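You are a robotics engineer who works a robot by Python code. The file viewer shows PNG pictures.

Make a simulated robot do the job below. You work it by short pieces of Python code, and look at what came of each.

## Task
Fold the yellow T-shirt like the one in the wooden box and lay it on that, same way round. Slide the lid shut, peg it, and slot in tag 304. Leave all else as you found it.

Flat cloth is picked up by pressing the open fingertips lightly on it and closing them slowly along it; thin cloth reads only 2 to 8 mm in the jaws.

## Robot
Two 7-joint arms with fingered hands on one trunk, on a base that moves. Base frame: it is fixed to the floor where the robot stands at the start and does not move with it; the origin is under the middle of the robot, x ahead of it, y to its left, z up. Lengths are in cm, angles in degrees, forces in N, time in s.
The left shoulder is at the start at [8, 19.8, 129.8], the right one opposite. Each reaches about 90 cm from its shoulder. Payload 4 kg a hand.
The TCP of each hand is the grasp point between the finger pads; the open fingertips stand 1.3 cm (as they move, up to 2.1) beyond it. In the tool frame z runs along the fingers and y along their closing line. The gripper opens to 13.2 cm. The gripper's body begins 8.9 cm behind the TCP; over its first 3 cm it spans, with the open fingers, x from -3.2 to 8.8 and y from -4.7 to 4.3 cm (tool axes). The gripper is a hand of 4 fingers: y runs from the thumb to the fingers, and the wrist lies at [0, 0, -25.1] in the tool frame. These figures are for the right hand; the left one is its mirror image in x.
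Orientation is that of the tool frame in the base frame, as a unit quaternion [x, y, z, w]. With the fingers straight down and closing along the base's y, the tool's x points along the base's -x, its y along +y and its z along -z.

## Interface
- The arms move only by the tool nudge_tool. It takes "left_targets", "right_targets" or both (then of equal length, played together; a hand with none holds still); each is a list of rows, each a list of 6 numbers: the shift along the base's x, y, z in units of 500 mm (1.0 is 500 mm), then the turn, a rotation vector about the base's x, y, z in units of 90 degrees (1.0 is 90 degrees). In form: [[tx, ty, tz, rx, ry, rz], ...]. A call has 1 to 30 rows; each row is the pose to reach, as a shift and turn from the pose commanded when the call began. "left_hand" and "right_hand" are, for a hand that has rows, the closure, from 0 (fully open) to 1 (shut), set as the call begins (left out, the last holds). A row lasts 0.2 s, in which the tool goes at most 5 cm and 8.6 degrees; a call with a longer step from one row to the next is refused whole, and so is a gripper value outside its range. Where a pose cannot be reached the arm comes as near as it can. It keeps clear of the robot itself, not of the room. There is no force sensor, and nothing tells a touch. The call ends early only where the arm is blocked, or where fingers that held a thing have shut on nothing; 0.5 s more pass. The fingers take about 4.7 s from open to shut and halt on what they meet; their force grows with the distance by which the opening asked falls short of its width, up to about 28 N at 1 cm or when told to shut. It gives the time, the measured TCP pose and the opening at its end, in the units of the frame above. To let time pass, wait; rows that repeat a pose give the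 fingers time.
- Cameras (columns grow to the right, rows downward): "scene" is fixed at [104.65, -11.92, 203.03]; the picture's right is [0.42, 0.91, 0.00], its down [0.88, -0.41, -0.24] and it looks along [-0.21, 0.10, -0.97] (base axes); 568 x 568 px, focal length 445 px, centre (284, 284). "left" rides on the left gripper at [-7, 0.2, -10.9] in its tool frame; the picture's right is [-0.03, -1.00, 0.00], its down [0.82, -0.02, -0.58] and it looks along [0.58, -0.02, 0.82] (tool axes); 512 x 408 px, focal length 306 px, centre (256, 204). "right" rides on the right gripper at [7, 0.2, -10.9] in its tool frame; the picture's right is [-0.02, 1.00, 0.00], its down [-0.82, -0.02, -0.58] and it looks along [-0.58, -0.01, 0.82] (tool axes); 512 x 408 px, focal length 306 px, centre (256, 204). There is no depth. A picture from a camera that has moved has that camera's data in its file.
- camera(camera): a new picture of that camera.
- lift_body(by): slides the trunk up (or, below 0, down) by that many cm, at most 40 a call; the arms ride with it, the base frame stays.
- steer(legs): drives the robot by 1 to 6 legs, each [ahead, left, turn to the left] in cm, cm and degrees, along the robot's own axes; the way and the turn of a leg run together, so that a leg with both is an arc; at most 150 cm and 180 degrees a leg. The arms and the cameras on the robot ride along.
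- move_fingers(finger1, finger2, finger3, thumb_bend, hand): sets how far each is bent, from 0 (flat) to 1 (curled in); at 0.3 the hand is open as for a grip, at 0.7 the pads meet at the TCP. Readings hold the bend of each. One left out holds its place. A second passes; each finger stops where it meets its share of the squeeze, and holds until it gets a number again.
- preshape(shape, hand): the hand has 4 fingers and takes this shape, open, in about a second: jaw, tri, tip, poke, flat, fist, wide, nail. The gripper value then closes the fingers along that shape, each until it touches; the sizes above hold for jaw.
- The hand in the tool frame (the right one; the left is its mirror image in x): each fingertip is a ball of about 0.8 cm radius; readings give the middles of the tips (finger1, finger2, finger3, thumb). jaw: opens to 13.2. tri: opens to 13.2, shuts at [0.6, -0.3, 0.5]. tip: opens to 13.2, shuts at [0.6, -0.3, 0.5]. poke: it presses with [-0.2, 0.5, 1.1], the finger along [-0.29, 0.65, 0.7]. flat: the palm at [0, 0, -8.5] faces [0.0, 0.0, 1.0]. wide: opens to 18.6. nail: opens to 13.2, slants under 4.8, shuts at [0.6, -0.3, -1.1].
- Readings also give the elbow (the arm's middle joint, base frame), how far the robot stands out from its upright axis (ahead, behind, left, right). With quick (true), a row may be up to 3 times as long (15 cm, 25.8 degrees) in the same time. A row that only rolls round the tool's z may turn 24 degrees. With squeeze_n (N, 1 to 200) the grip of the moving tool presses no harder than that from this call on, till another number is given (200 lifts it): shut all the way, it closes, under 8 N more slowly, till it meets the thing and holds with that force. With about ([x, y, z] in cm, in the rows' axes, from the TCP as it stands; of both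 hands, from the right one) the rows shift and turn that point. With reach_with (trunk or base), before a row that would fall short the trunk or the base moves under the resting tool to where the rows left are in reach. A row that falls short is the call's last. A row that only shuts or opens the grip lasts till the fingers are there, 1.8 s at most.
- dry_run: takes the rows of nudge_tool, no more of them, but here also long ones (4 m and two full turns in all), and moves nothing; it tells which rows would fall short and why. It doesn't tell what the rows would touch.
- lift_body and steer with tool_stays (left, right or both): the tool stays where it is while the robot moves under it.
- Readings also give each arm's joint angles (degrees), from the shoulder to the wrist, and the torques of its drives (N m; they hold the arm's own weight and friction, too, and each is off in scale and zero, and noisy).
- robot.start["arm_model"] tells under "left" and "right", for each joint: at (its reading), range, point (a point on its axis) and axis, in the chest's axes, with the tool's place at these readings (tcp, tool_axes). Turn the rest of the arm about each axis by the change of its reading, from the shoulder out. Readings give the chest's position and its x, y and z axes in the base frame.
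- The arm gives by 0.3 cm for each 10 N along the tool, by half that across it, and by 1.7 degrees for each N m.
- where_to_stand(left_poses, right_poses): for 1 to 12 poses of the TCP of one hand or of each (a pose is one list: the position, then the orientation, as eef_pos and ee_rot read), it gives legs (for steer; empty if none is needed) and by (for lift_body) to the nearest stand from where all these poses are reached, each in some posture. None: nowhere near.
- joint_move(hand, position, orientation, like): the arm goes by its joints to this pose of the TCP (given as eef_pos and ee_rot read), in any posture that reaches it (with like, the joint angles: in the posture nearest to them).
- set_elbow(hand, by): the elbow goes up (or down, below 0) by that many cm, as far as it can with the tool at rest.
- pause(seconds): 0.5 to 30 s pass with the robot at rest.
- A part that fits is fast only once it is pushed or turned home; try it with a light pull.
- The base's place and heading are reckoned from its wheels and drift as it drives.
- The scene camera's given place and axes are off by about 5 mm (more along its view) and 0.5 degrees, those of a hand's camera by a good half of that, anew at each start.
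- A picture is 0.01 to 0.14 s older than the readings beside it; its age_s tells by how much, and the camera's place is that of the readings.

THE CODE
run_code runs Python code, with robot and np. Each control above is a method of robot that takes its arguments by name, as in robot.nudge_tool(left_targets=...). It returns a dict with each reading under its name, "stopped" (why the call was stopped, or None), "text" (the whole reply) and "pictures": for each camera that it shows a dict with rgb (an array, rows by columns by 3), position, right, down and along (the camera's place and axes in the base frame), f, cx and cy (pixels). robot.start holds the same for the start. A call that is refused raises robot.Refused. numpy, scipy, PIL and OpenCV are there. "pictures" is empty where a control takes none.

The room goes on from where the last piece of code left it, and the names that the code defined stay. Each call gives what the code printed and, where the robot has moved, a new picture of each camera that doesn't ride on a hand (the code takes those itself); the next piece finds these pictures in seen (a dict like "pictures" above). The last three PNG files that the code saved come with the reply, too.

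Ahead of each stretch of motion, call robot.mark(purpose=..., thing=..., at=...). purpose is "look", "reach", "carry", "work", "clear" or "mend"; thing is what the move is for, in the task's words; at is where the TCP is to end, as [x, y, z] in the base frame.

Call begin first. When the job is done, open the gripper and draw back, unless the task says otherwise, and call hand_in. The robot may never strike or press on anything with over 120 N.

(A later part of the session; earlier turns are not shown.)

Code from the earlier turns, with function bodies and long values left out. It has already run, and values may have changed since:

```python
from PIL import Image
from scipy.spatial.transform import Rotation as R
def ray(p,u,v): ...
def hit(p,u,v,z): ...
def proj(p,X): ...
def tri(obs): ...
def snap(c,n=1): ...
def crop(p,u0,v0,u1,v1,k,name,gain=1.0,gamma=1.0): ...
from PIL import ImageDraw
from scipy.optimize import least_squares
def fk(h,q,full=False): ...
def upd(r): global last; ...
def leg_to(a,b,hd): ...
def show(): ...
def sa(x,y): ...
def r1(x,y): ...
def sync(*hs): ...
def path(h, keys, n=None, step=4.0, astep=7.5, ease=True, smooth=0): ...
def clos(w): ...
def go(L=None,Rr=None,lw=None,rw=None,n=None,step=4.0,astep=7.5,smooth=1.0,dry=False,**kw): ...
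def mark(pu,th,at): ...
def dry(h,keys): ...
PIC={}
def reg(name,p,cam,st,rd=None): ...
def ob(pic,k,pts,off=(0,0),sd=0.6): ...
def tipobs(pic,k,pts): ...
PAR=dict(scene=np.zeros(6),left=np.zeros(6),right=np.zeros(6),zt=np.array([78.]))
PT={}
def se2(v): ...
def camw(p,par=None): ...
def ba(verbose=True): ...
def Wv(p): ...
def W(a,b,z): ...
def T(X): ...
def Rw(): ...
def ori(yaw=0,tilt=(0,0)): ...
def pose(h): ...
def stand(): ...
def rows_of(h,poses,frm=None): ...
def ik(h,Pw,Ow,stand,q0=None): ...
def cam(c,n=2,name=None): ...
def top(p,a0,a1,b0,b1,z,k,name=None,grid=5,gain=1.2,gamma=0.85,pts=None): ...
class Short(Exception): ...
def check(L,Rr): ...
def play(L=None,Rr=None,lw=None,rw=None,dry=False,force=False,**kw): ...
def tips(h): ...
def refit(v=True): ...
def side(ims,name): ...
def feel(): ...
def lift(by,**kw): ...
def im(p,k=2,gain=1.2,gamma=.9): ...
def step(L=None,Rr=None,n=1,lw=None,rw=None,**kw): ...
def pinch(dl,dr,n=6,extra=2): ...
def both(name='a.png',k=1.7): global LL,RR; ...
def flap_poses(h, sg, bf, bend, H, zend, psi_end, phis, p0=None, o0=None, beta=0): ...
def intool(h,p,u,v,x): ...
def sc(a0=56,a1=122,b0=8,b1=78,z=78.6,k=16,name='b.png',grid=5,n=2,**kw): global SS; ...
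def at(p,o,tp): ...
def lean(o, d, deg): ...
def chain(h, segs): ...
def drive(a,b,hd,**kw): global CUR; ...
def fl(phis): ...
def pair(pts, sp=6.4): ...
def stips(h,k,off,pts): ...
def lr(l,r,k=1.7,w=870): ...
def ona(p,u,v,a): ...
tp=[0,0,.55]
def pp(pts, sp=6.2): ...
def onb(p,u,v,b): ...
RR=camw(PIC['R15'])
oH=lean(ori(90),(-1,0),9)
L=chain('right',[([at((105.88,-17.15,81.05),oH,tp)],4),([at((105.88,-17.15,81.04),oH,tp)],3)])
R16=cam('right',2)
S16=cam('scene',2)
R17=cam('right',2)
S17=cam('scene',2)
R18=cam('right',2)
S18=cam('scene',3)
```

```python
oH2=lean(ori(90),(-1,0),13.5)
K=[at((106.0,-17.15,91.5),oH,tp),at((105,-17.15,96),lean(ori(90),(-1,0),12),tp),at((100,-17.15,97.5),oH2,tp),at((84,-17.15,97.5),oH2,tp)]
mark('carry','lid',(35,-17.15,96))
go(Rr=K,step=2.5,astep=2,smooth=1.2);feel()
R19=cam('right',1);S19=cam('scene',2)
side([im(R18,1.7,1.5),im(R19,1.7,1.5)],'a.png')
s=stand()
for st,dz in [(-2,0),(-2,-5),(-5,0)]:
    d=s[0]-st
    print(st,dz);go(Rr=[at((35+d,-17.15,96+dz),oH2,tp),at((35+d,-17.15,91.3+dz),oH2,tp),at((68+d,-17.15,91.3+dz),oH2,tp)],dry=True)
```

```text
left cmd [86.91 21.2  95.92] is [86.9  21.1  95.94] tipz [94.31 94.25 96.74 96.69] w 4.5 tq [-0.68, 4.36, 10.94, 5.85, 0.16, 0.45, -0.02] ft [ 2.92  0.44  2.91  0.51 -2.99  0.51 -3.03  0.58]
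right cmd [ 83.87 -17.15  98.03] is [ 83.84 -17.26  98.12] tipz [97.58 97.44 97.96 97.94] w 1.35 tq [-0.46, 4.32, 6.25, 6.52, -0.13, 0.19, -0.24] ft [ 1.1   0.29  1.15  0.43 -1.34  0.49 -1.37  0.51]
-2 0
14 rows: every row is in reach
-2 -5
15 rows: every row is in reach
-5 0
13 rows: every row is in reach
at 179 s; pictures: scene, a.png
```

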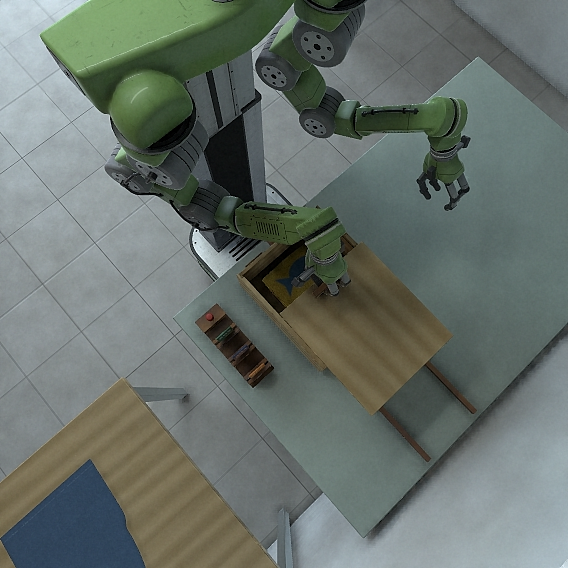

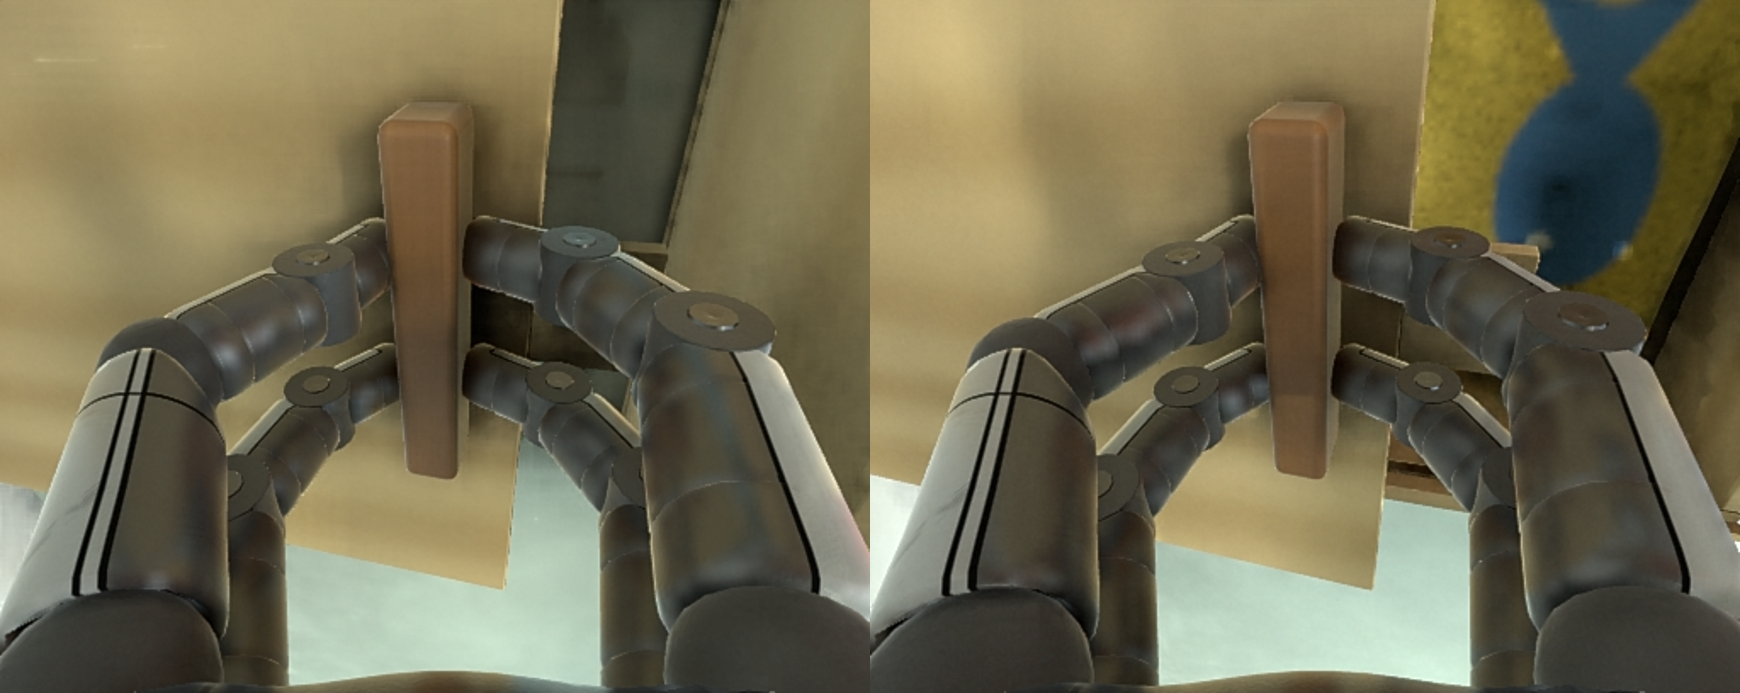

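```python
mark('carry','lid',(39,-17.15,98))
drive(-3,-10,0)
R20=cam('right',2,'R20');S20=cam('scene',4,'S20');L20=cam('left',2,'L20')
side([im(L20,1.7,1.3),im(R20,1.7,1.3)],'a.png');crop(S20,150,110,410,370,5,'b.png',1.4,.85)
top(S20,62,102,-36,2,83,26,'c.png',grid=2,gain=1.7,gamma=.75);
```

```text
[]
t 182.3 stand [ -2.89  -9.29  -0.02 130.98]
left [41.89 21.54 95.84] w 4.5 q [23.2, -34.2, 61.9, 97.9, 55.3, -128.0, -153.2] bend [0.57, 0.56, 0.56, 0.56]
right [ 38.87 -16.82  97.93] w 1.35 q [-24.0, -39.6, 82.1, 82.2, 53.6, -147.1, -99.3] bend [0.69, 0.69, 0.67, 0.66]
at 182 s; pictures: scene, a.png, b.png, c.png
```

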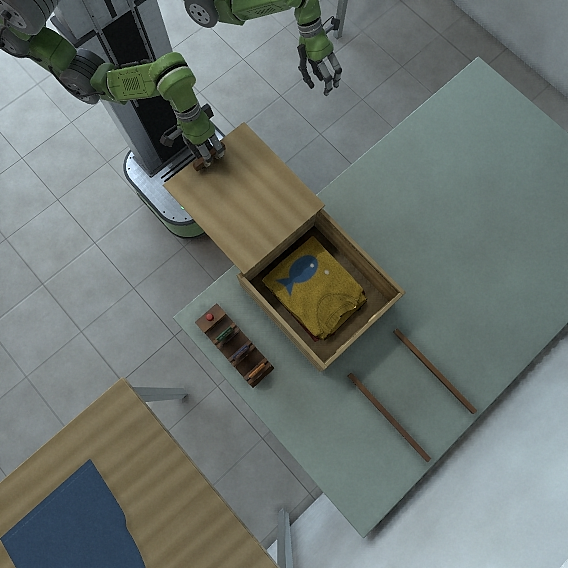

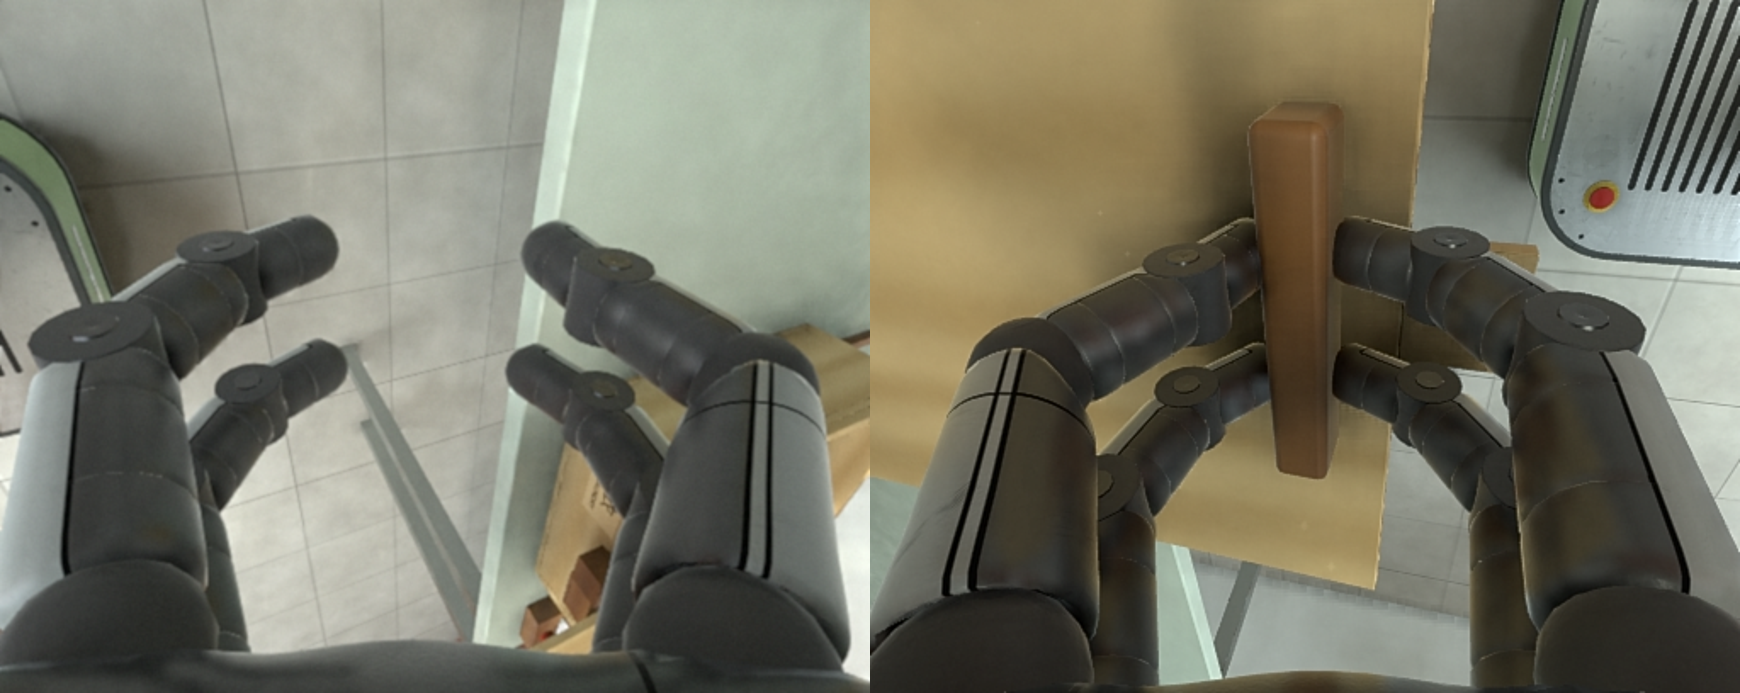

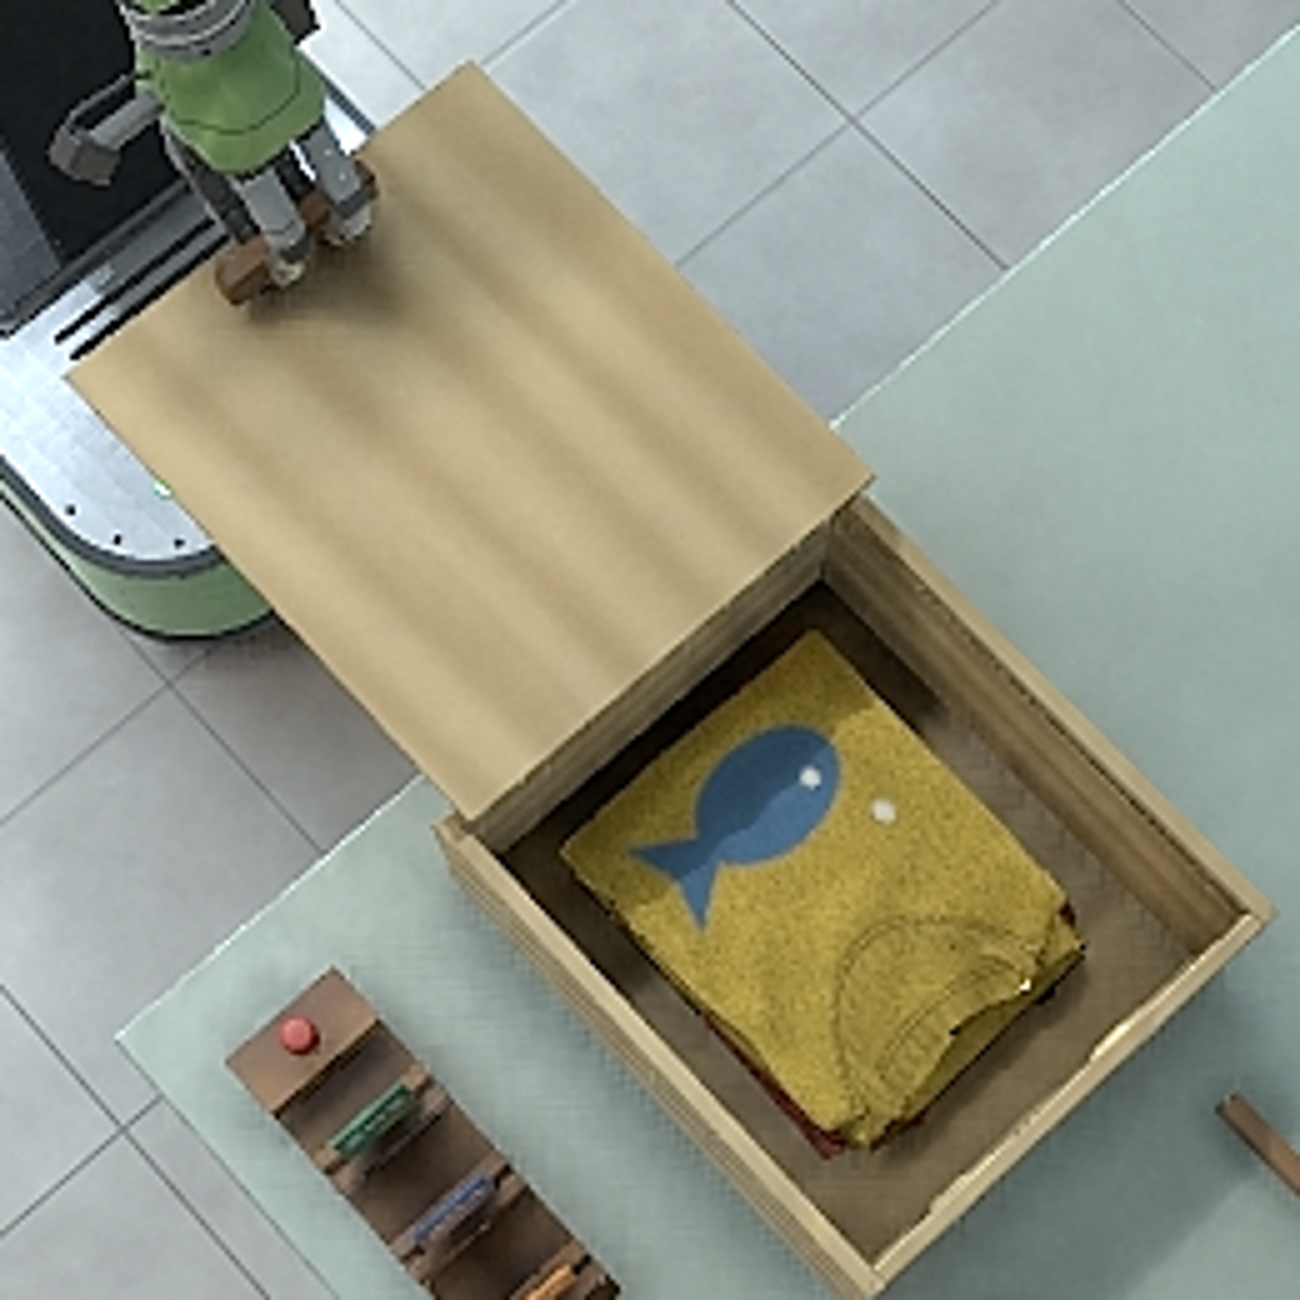

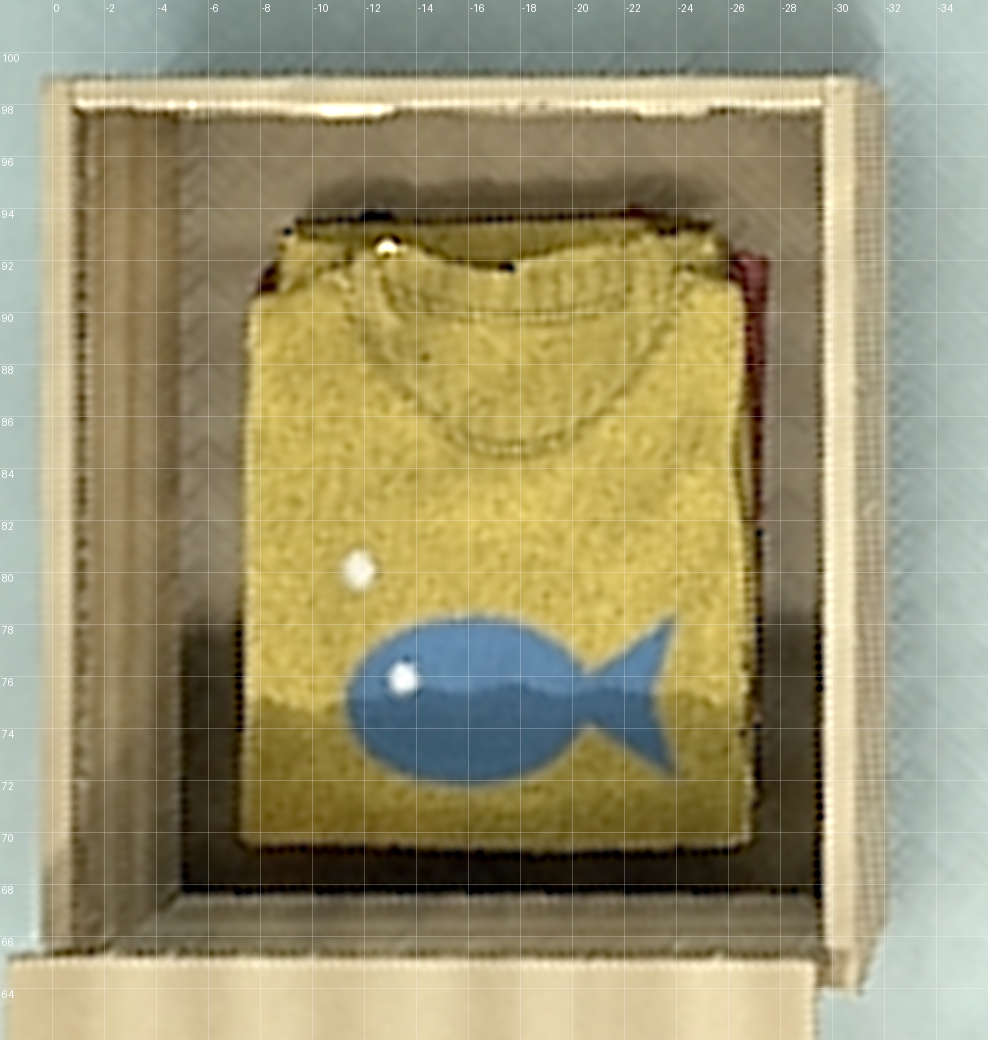

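```python
print(list(PIC.keys()))
print({k:np.round(v,2).tolist() for k,v in PT.items()})
show()
```

```text
['S0', 'R0', 'R1', 'R2', 'R3', 'L3', 'R4', 'L4', 'S6', 'L6', 'R6', 'L7', 'R7', 'L8', 'R8', 'S8', 'L10', 'R10', 'S10', 'L11', 'R11', 'S11', 'L13', 'R13', 'S13', 'R14', 'S14', 'R15', 'R20', 'S20', 'L20']
{'frTop': [65.71, -31.83, 89.91], 'nkR': [114.43, 32.93, 78.37], 'cufR': [92.43, 16.77, 78.37], 'frBot': [65.68, -31.54, 78.13], 'lidNL': [103.42, -3.19, 80.03], 'hemR': [64.71, 20.63, 78.4], 'inFL': [97.52, -3.77, 79.13], 'tNR': [59.99, -52.01, 78.15], 'tNL': [60.01, 77.43, 78.14], 'pitR': [94.12, 20.49, 78.37], 'lugR': [62.72, -18.89, 89.49], 'slL': [102.51, 67.12, 78.35], 'slR': [102.37, 10.64, 78.36], 'colR': [94.27, -22.01, 79.37], 'colL': [93.9, -11.21, 79.6], 'cufL': [92.24, 60.76, 78.48], 'pitL': [93.78, 57.0, 78.28], 'nkL': [114.43, 44.26, 78.37], 'flBot': [65.71, -2.54, 78.16], 'flTop': [65.46, -2.61, 89.86], 'hemL': [64.6, 56.97, 78.46], 'lugL': [62.66, -15.37, 89.61], 'hole': [64.02, -17.08, 89.5], 'tFR': [136.43, -51.73, 78.16], 'redNR': [70.73, -26.47, 80.42], 'redNL': [70.39, -8.19, 80.17], 'redFL': [91.12, -7.19, 80.26], 'redFR': [91.94, -27.03, 79.2], 'bFL': [98.63, -2.54, 91.26], 'hFR': [106.63, -22.1, 82.22], 'hNR': [105.1, -22.12, 82.23], 'tabR': [103.47, -19.05, 80.04], 'tabL': [103.44, -15.32, 80.04], 'hNL': [105.04, -12.28, 82.23], 'hFL': [106.61, -12.23, 82.24], 'lidHole': [101.89, -17.16, 80.03], 'tabNR': [100.55, -19.08, 80.01], 'tabNL': [100.47, -15.39, 80.03]}
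t 182.3 stand [ -2.89  -9.29  -0.02 130.98]
left [41.89 21.54 95.84] w 4.5 q [23.2, -34.2, 61.9, 97.9, 55.3, -128.0, -153.2] bend [0.57, 0.56, 0.56, 0.56]
right [ 38.87 -16.82  97.93] w 1.35 q [-24.0, -39.6, 82.1, 82.2, 53.6, -147.1, -99.3] bend [0.69, 0.69, 0.67, 0.66]
at 182 s; pictures: none, as the robot has not moved
```

```python
S=camw(PIC['S20'])
crop(S,130,90,370,330,5,'a.png',1.1,0.9)
side([im(camw(PIC['L20']),1.6),im(camw(PIC['R20']),1.6)],'b.png')
print(PAR)
for h in ['left','right']: print(h, (proj(S,tips(h))-[130,90])*5)
```

```text
{'scene': array([-0.7 , -0.07,  0.1 , -0.15,  0.3 , -0.02]), 'left': array([ 0.3 ,  0.01, -0.43, -0.1 , -0.14, -0.11]), 'right': array([-0.02,  0.11, -0.16,  0.5 ,  0.01,  0.02]), 'zt': array([78.17]), 'st0': array([-0.35,  0.22,  0.25]), 'st1': array([-1.48,  0.3 , -0.2 ]), 'st2': array([-1.32, -0.3 , -0.23]), 'st3': array([-1.46, -0.19, -0.33]), 'st4': array([-1.58, -0.14, -0.4 ]), 'st5': array([-1.72, -0.61, -0.48]), 'st6': array([-1.83, -0.66, -0.49]), 'st7': array([-1.81, -1.  , -0.32]), 'st8': array([-1.81, -1.  , -0.32])}
left [[ 957.3   -56.95]
 [ 911.99  -18.56]
 [ 982.59   13.52]
 [1031.22  -24.61]]
right [[360.75 347.61]
 [412.04 307.49]
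 [442.6  332.03]
 [390.28 375.13]]
at 182 s; pictures: a.png, b.png
```

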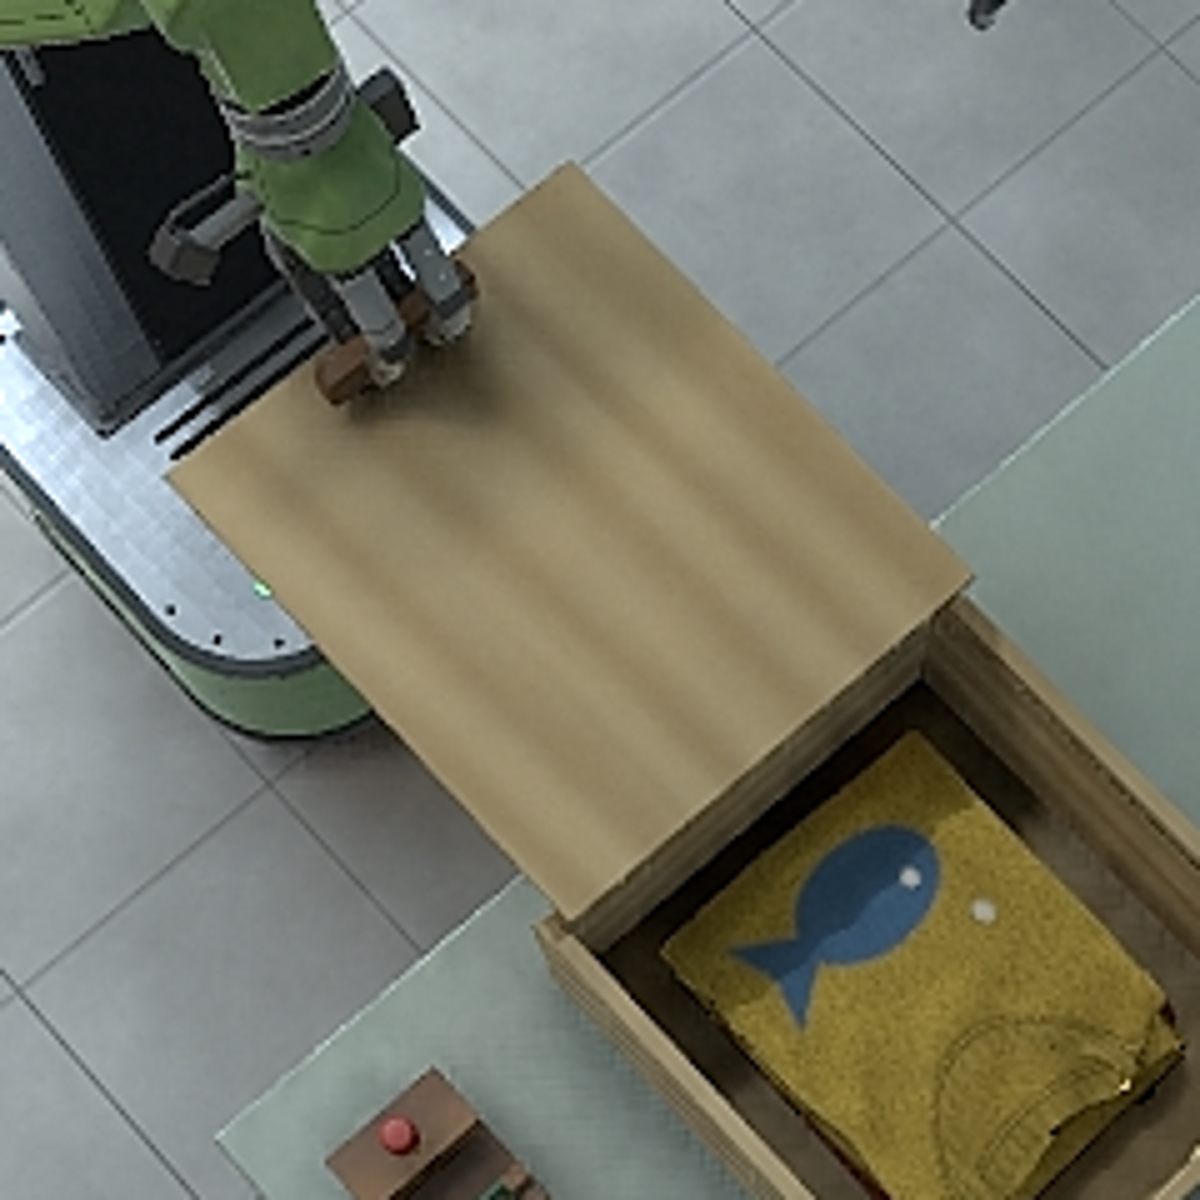

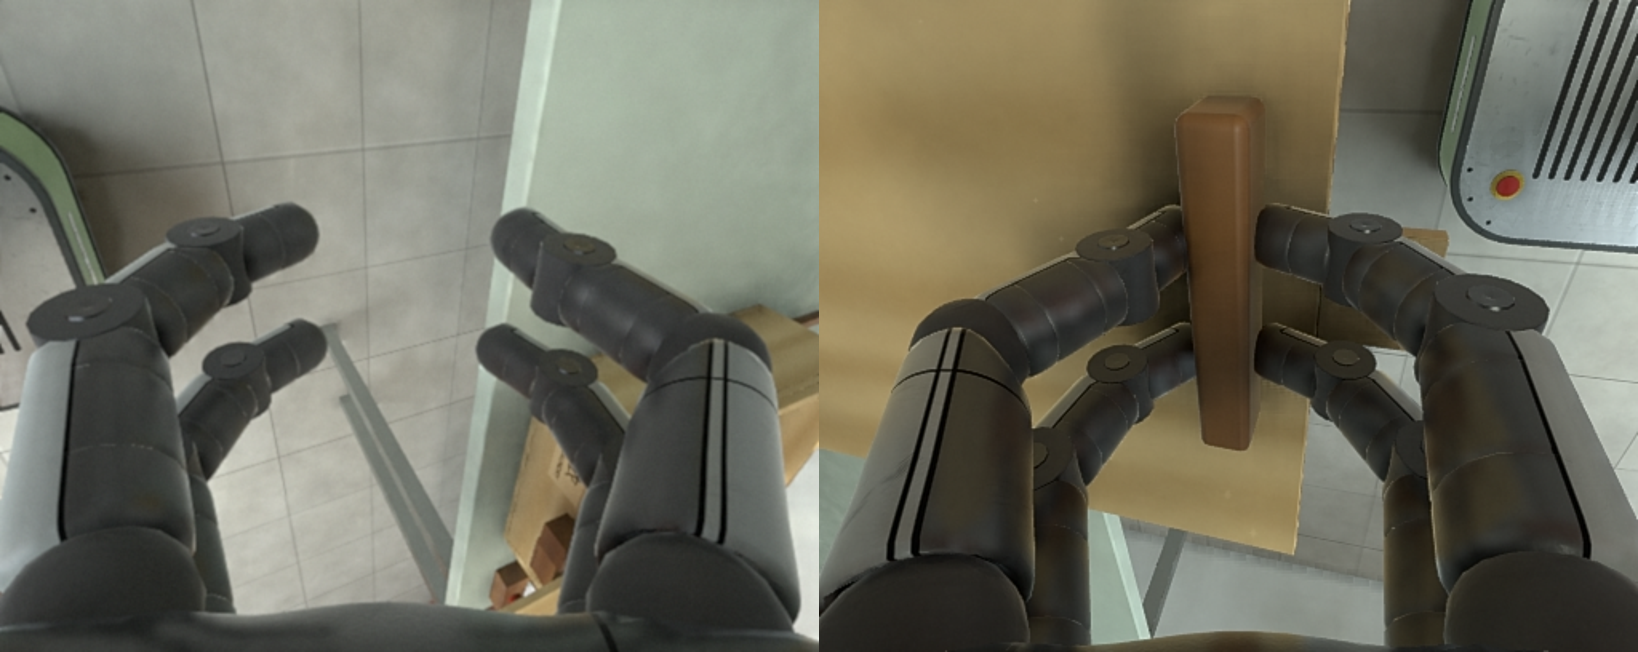

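```python
S=cam('scene',6)
crop(S,225,255,270,300,20,'a.png',1.2,0.85)
crop(S,300,185,345,230,20,'b.png',1.2,0.85)
def fitlid(S,uv,zprior=None,W=27.95,Ln=32.2):
    # uv: NL,NR,FL,FR (top face); lid frame origin: middle of near edge
    Q=np.array([[0,W/2,0],[0,-W/2,0],[Ln,W/2,0],[Ln,-W/2,0]])
    def f(x):
        X=R.from_rotvec(np.radians(x[3:])).apply(Q)+x[:3]
        r=list(((proj(S,X)-uv)/.25).ravel())
        if zprior is not None:r.append((x[2]-zprior)/.2)
        r.append(x[3]/.5)
        return r
    s=least_squares(f,[36,-17,96,0,0,0]);x=s.x
    X=R.from_rotvec(np.radians(x[3:])).apply(Q)+x[:3]
    print('pose',x,'res',np.round(s.fun,1));print(X);return x,X
uv=np.array([[570,160],[166,477],[975,578],[574,920]])/5+[130,90]
pin=pose('right')[0]+pose('right')[1].apply(tp);print(pin)
fitlid(S,uv,pin[2]-1.05);fitlid(S,uv)
```

```text
[ 39.   -16.82  97.39]
pose [ 36.   -16.61  95.92  -0.58   2.03   0.04] res [-0.3 -0.2 -0.3 -1.1  0.8 -1.1 -0.3  2.2 -2.1 -1.2]
[[ 35.98  -2.64  95.78]
 [ 36.01 -30.59  96.06]
 [ 68.16  -2.62  94.64]
 [ 68.19 -30.57  94.92]]
pose [ 35.85 -16.52  95.56  -0.39   2.17   0.03] res [-0.3  0.3  0.9 -0.8 -0.3 -1.  -0.3  1.5 -0.8]
[[ 35.84  -2.55  95.47]
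 [ 35.86 -30.5   95.66]
 [ 68.02  -2.54  94.25]
 [ 68.03 -30.49  94.44]]
at 182 s; pictures: a.png, b.png
```

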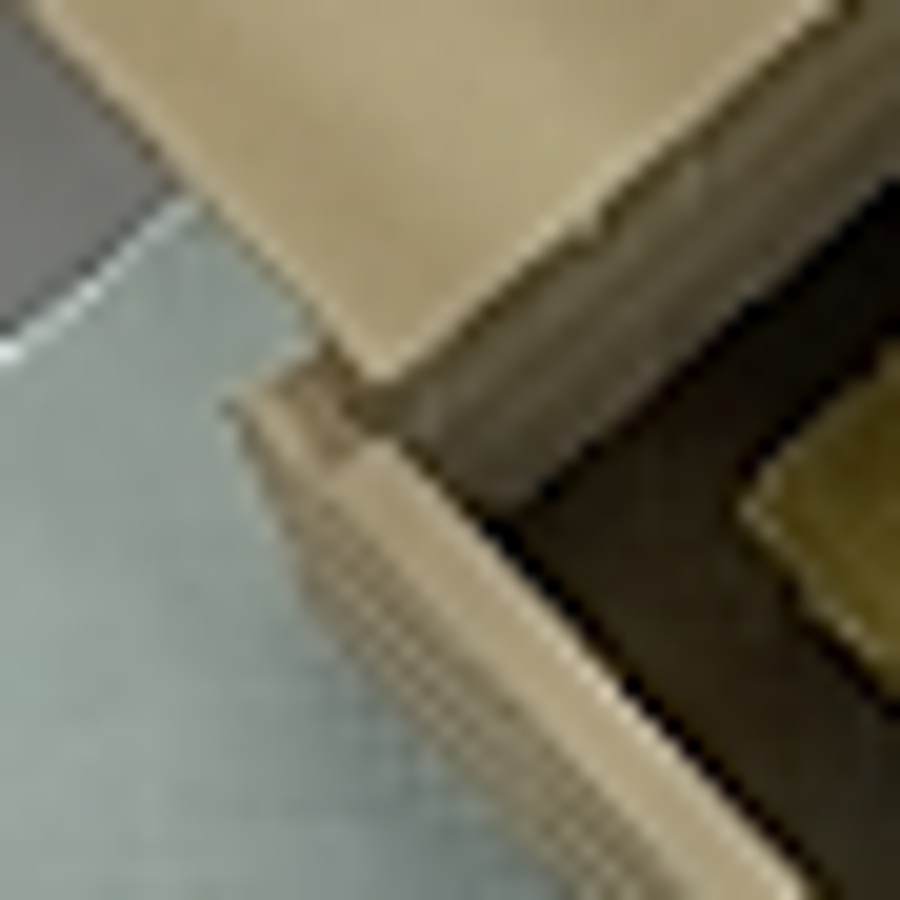

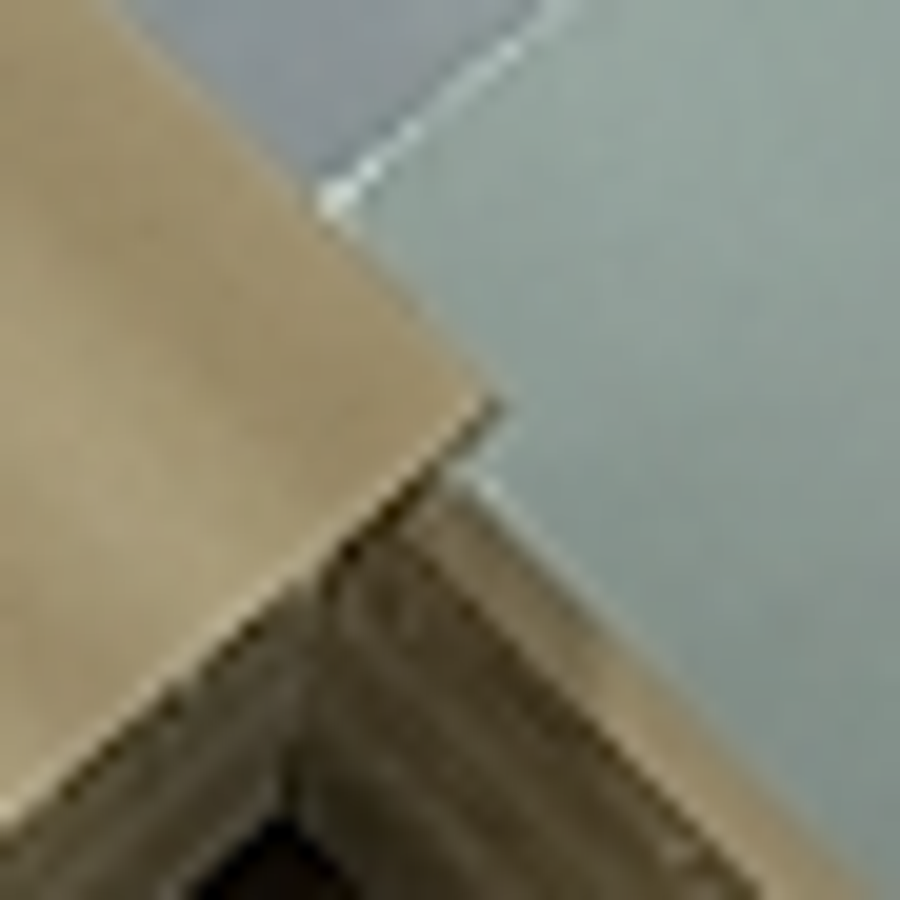

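```python
print(S['position'])
for n in PIC:
    p=camw(PIC[n])
    if p['cam']=='scene':continue
    out=[]
    for X in ([66,-31.5,90.2],[66,-2.8,90.2],[65.5,-25,86],[67,-44.5,82]):
        uv=proj(p,X);d=(np.array(X)-p['position'])@p['along']
        out.append((np.round(uv).astype(int).tolist(),round(d)) if d>0 and 0<uv[0]<512 and 0<uv[1]<408 else None)
    print(n,p['position'],out)
```

```text
[ 95.45 -42.82 202.95]
R0 [ 39.07 -62.05 109.25] [None, None, None, ([485, 218], 34)]
R1 [ 53.91 -20.64 109.31] [([117, 196], 23), ([508, 183], 22), ([210, 161], 26), ([21, 163], 30)]
R2 [ 51.89  -7.13 108.82] [None, ([296, 221], 24), ([28, 167], 26), None]
R3 [ 96.45  10.95 108.88] [None, None, None, None]
L3 [ 86.82  66.92 103.04] [None, None, None, None]
R4 [93.62 57.67 94.95] [None, None, None, None]
L4 [60.1  54.37 94.64] [None, None, None, None]
L6 [97.13 42.3  93.61] [None, None, None, None]
R6 [61.25 27.94 95.02] [None, None, None, None]
L7 [96.95 42.36 93.69] [None, None, None, None]
R7 [61.15 28.07 95.  ] [None, None, None, None]
L8 [38.38 43.34 83.24] [None, ([336, 373], 46), None, None]
R8 [39.69 16.28 83.13] [None, None, None, None]
L10 [ 64.17  -4.7  124.93] [([85, 248], 38), None, ([58, 189], 37), ([98, 277], 51)]
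R10 [ 65.3  -31.34 124.52] [None, ([413, 256], 39), ([508, 65], 28), None]
L11 [ 64.2   -4.95 112.86] [([162, 294], 32), None, ([141, 223], 31), ([167, 308], 46)]
R11 [ 65.08 -31.57 112.69] [None, ([334, 306], 34), ([401, 90], 24), None]
L13 [ 71.15  21.14 106.13] [None, ([98, 362], 24), None, None]
R13 [ 92.29 -24.86 107.98] [None, None, None, None]
R14 [105.34 -24.23 103.57] [None, None, None, None]
R15 [104.73 -24.13  92.75] [None, None, None, None]
R20 [ 36.26 -23.82 108.67] [None, ([28, 237], 33), None, None]
L20 [ 37.33  28.76 106.07] [([350, 391], 57), ([396, 289], 40), ([341, 353], 56), ([319, 381], 70)]
at 182 s; pictures: none, as the robot has not moved
```

```python
im(camw(PIC['R1']),3,1.25,.85).save('a.png')
crop(camw(PIC['R2']),236,170,356,270,10,'b.png',1.3,.85)
crop(camw(PIC['R1']),60,150,180,250,10,'c.png',1.3,.85)
```

```text
at 182 s; pictures: a.png, b.png, c.png
```

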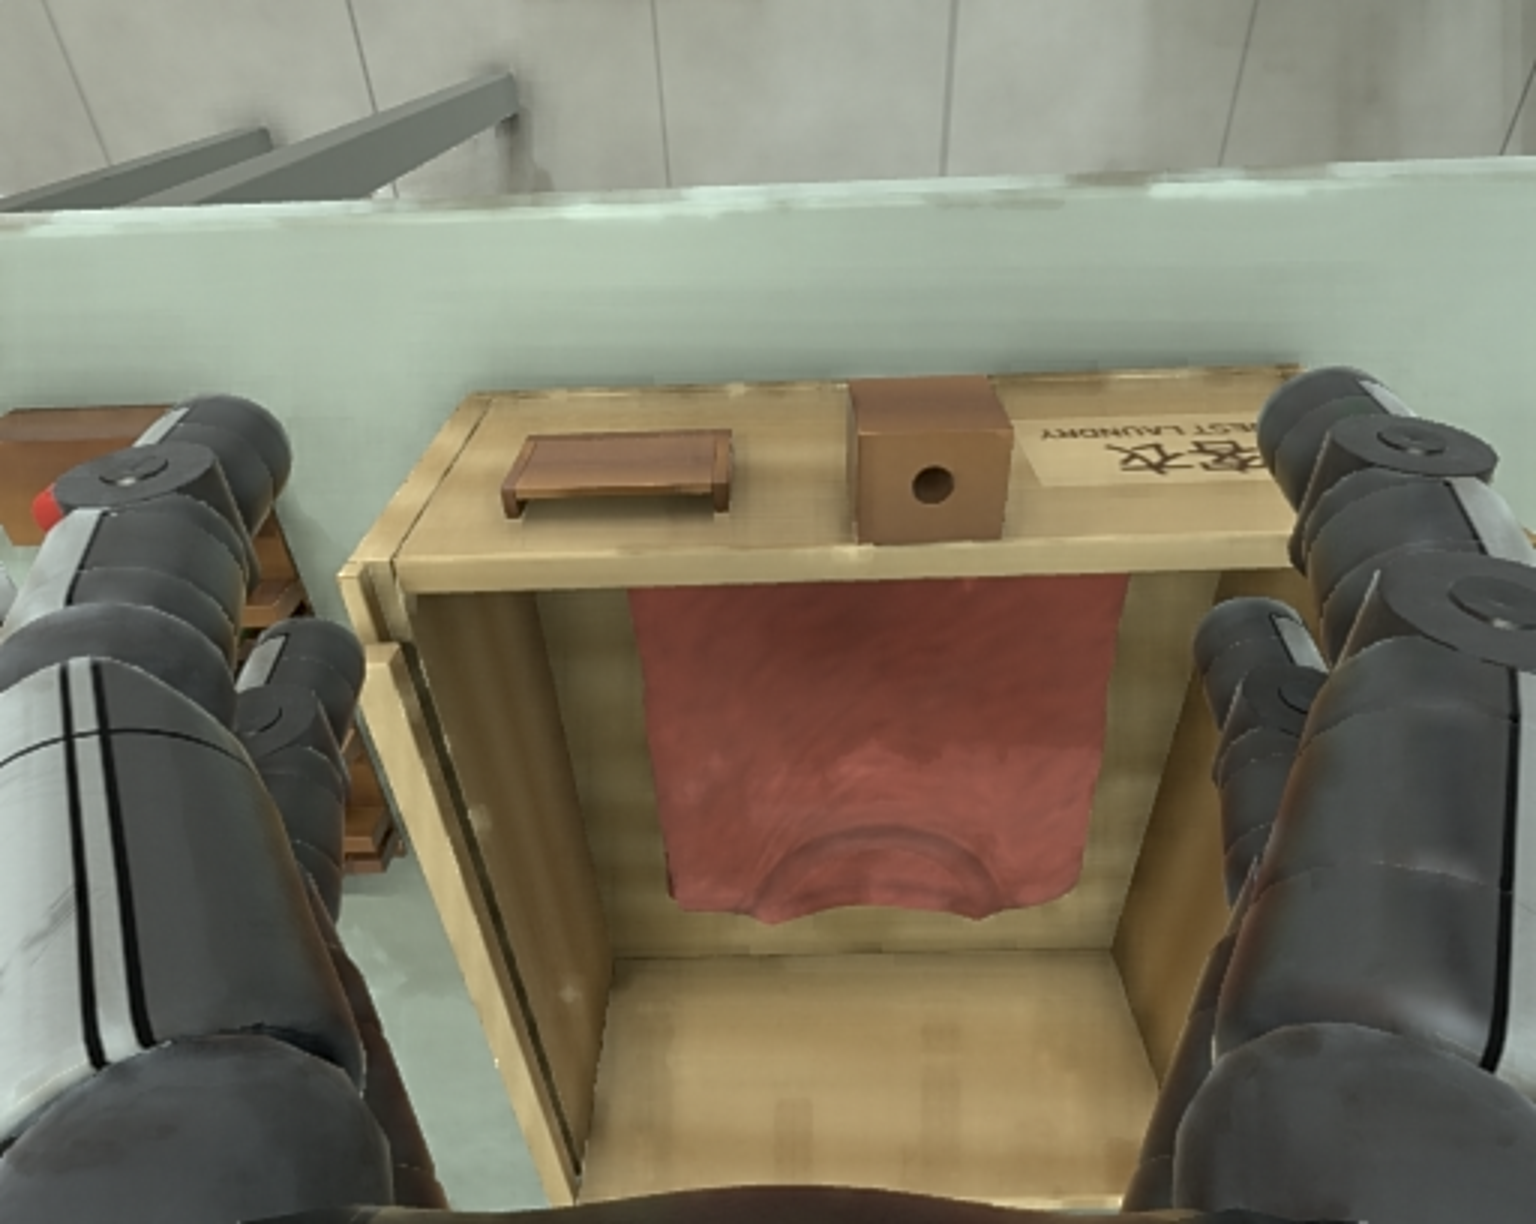

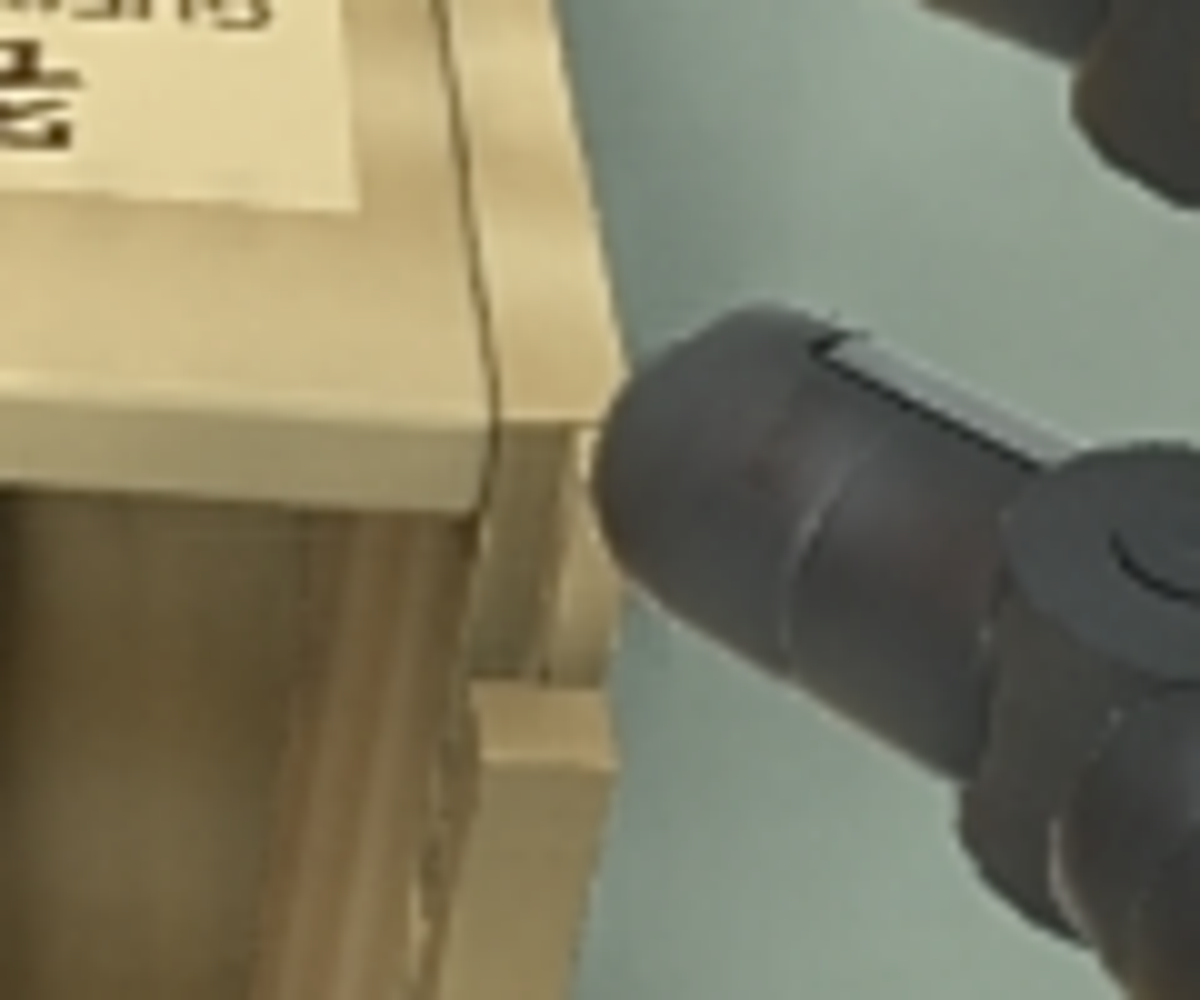

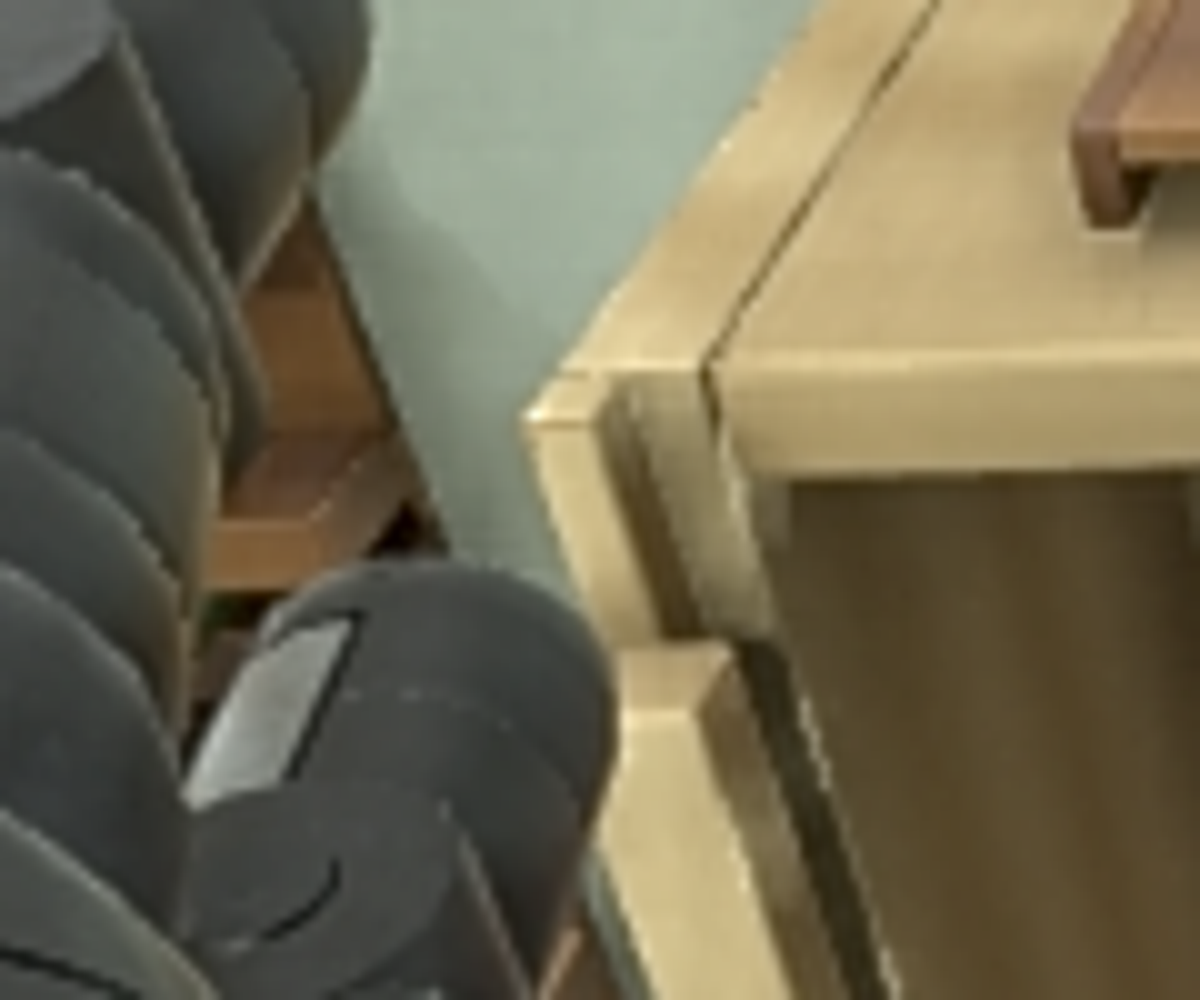

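```python
from scipy.ndimage import map_coordinates
def prof(S,P0,P1,nrm,w=1.5,N=60,ch=None):
    t=np.linspace(0,1,N)[:,None,None];s=np.arange(-w,w+1e-6,.05)
    X=np.array(P0,float)+t*(np.array(P1,float)-P0)+s[None,:,None]*np.array(nrm,float)
    uv=proj(S,X)
    return s,np.stack([map_coordinates(S['rgb'][...,c].astype(float),[uv[...,1]-.5,uv[...,0]-.5],order=3).mean(0) for c in range(3)],-1)
def edge(S,P0,P1,nrm,w=.9,wt=(1,0,-1)):
    s,v=prof(S,P0,P1,nrm,w);g=np.abs(np.gradient(v@np.array(wt,float),s));i=g.argmax();m=np.abs(s-s[i])<.31
    gg=np.clip(g[m]-.5*g[i],0,None)
    return round(float((s[m]*gg).sum()/gg.sum()),3)
import matplotlib;matplotlib.use('Agg')
import matplotlib.pyplot as plt
def plotprofs(L,name):
    fig,ax=plt.subplots(len(L),1,figsize=(12,2.6*len(L)))
    for A,(ttl,c,(s,v)) in zip(ax,L):
        for i,col in enumerate('rgb'):A.plot(s+c,v[:,i],col)
        A.set_title(ttl);A.grid();A.set_xticks(np.arange(np.floor((s[0]+c)*4)/4,s[-1]+c,.25))
    plt.tight_layout();plt.savefig(name);plt.close()
plotprofs([('right rail 91.3',-31.2,prof(S,[70,-31.2,91.3],[80,-31.2,91.3],[0,1,0],2)),
('right rail far',-31.2,prof(S,[86,-31.2,91.3],[96,-31.2,91.3],[0,1,0],2)),
('left rail 91.3',-3.2,prof(S,[70,-3.2,91.3],[80,-3.2,91.3],[0,1,0],2)),
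('left rail far',-3.2,prof(S,[86,-3.2,91.3],[96,-3.2,91.3],[0,1,0],2))],'a.png')
```

```text
Traceback (most recent call last):
  File "code86", line 11, in <module>
    import matplotlib;matplotlib.use('Agg')
    ^^^^^^^^^^^^^^^^^
ModuleNotFoundError: No module named 'matplotlib'
at 182 s; pictures: none, as the robot has not moved
```

```python
def plotprofs(L,name):
    H=260;I=Image.new('RGB',(1200,H*len(L)),'white');d=ImageDraw.Draw(I)
    for j,(ttl,c,(s,v)) in enumerate(L):
        x=lambda q:20+(q-s[0])/(s[-1]-s[0])*1160
        for q in np.arange(np.ceil((s[0]+c)*4)/4,s[-1]+c,.25):
            d.line([(x(q-c),j*H+15),(x(q-c),j*H+H-15)],fill=(210,210,210));d.text((x(q-c)-12,j*H+H-14),'%.2f'%q,fill='black')
        for i,col in enumerate(['red','green','blue']):d.line([(x(a),j*H+H-15-b*1.2) for a,b in zip(s,v[:,i])],fill=col,width=2)
        d.text((30,j*H+2),ttl,fill='black')
    I.save(name)
plotprofs([('right rail 91.3',-31.2,prof(S,[70,-31.2,91.3],[80,-31.2,91.3],[0,1,0],2)),
('right rail far',-31.2,prof(S,[86,-31.2,91.3],[96,-31.2,91.3],[0,1,0],2)),
('left rail 91.3',-3.2,prof(S,[70,-3.2,91.3],[80,-3.2,91.3],[0,1,0],2)),
('left rail far',-3.2,prof(S,[86,-3.2,91.3],[96,-3.2,91.3],[0,1,0],2))],'a.png')
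top(S,55,102,-38,3,91.3,25,'b.png',grid=0)
```

```text
at 182 s; pictures: a.png, b.png
```

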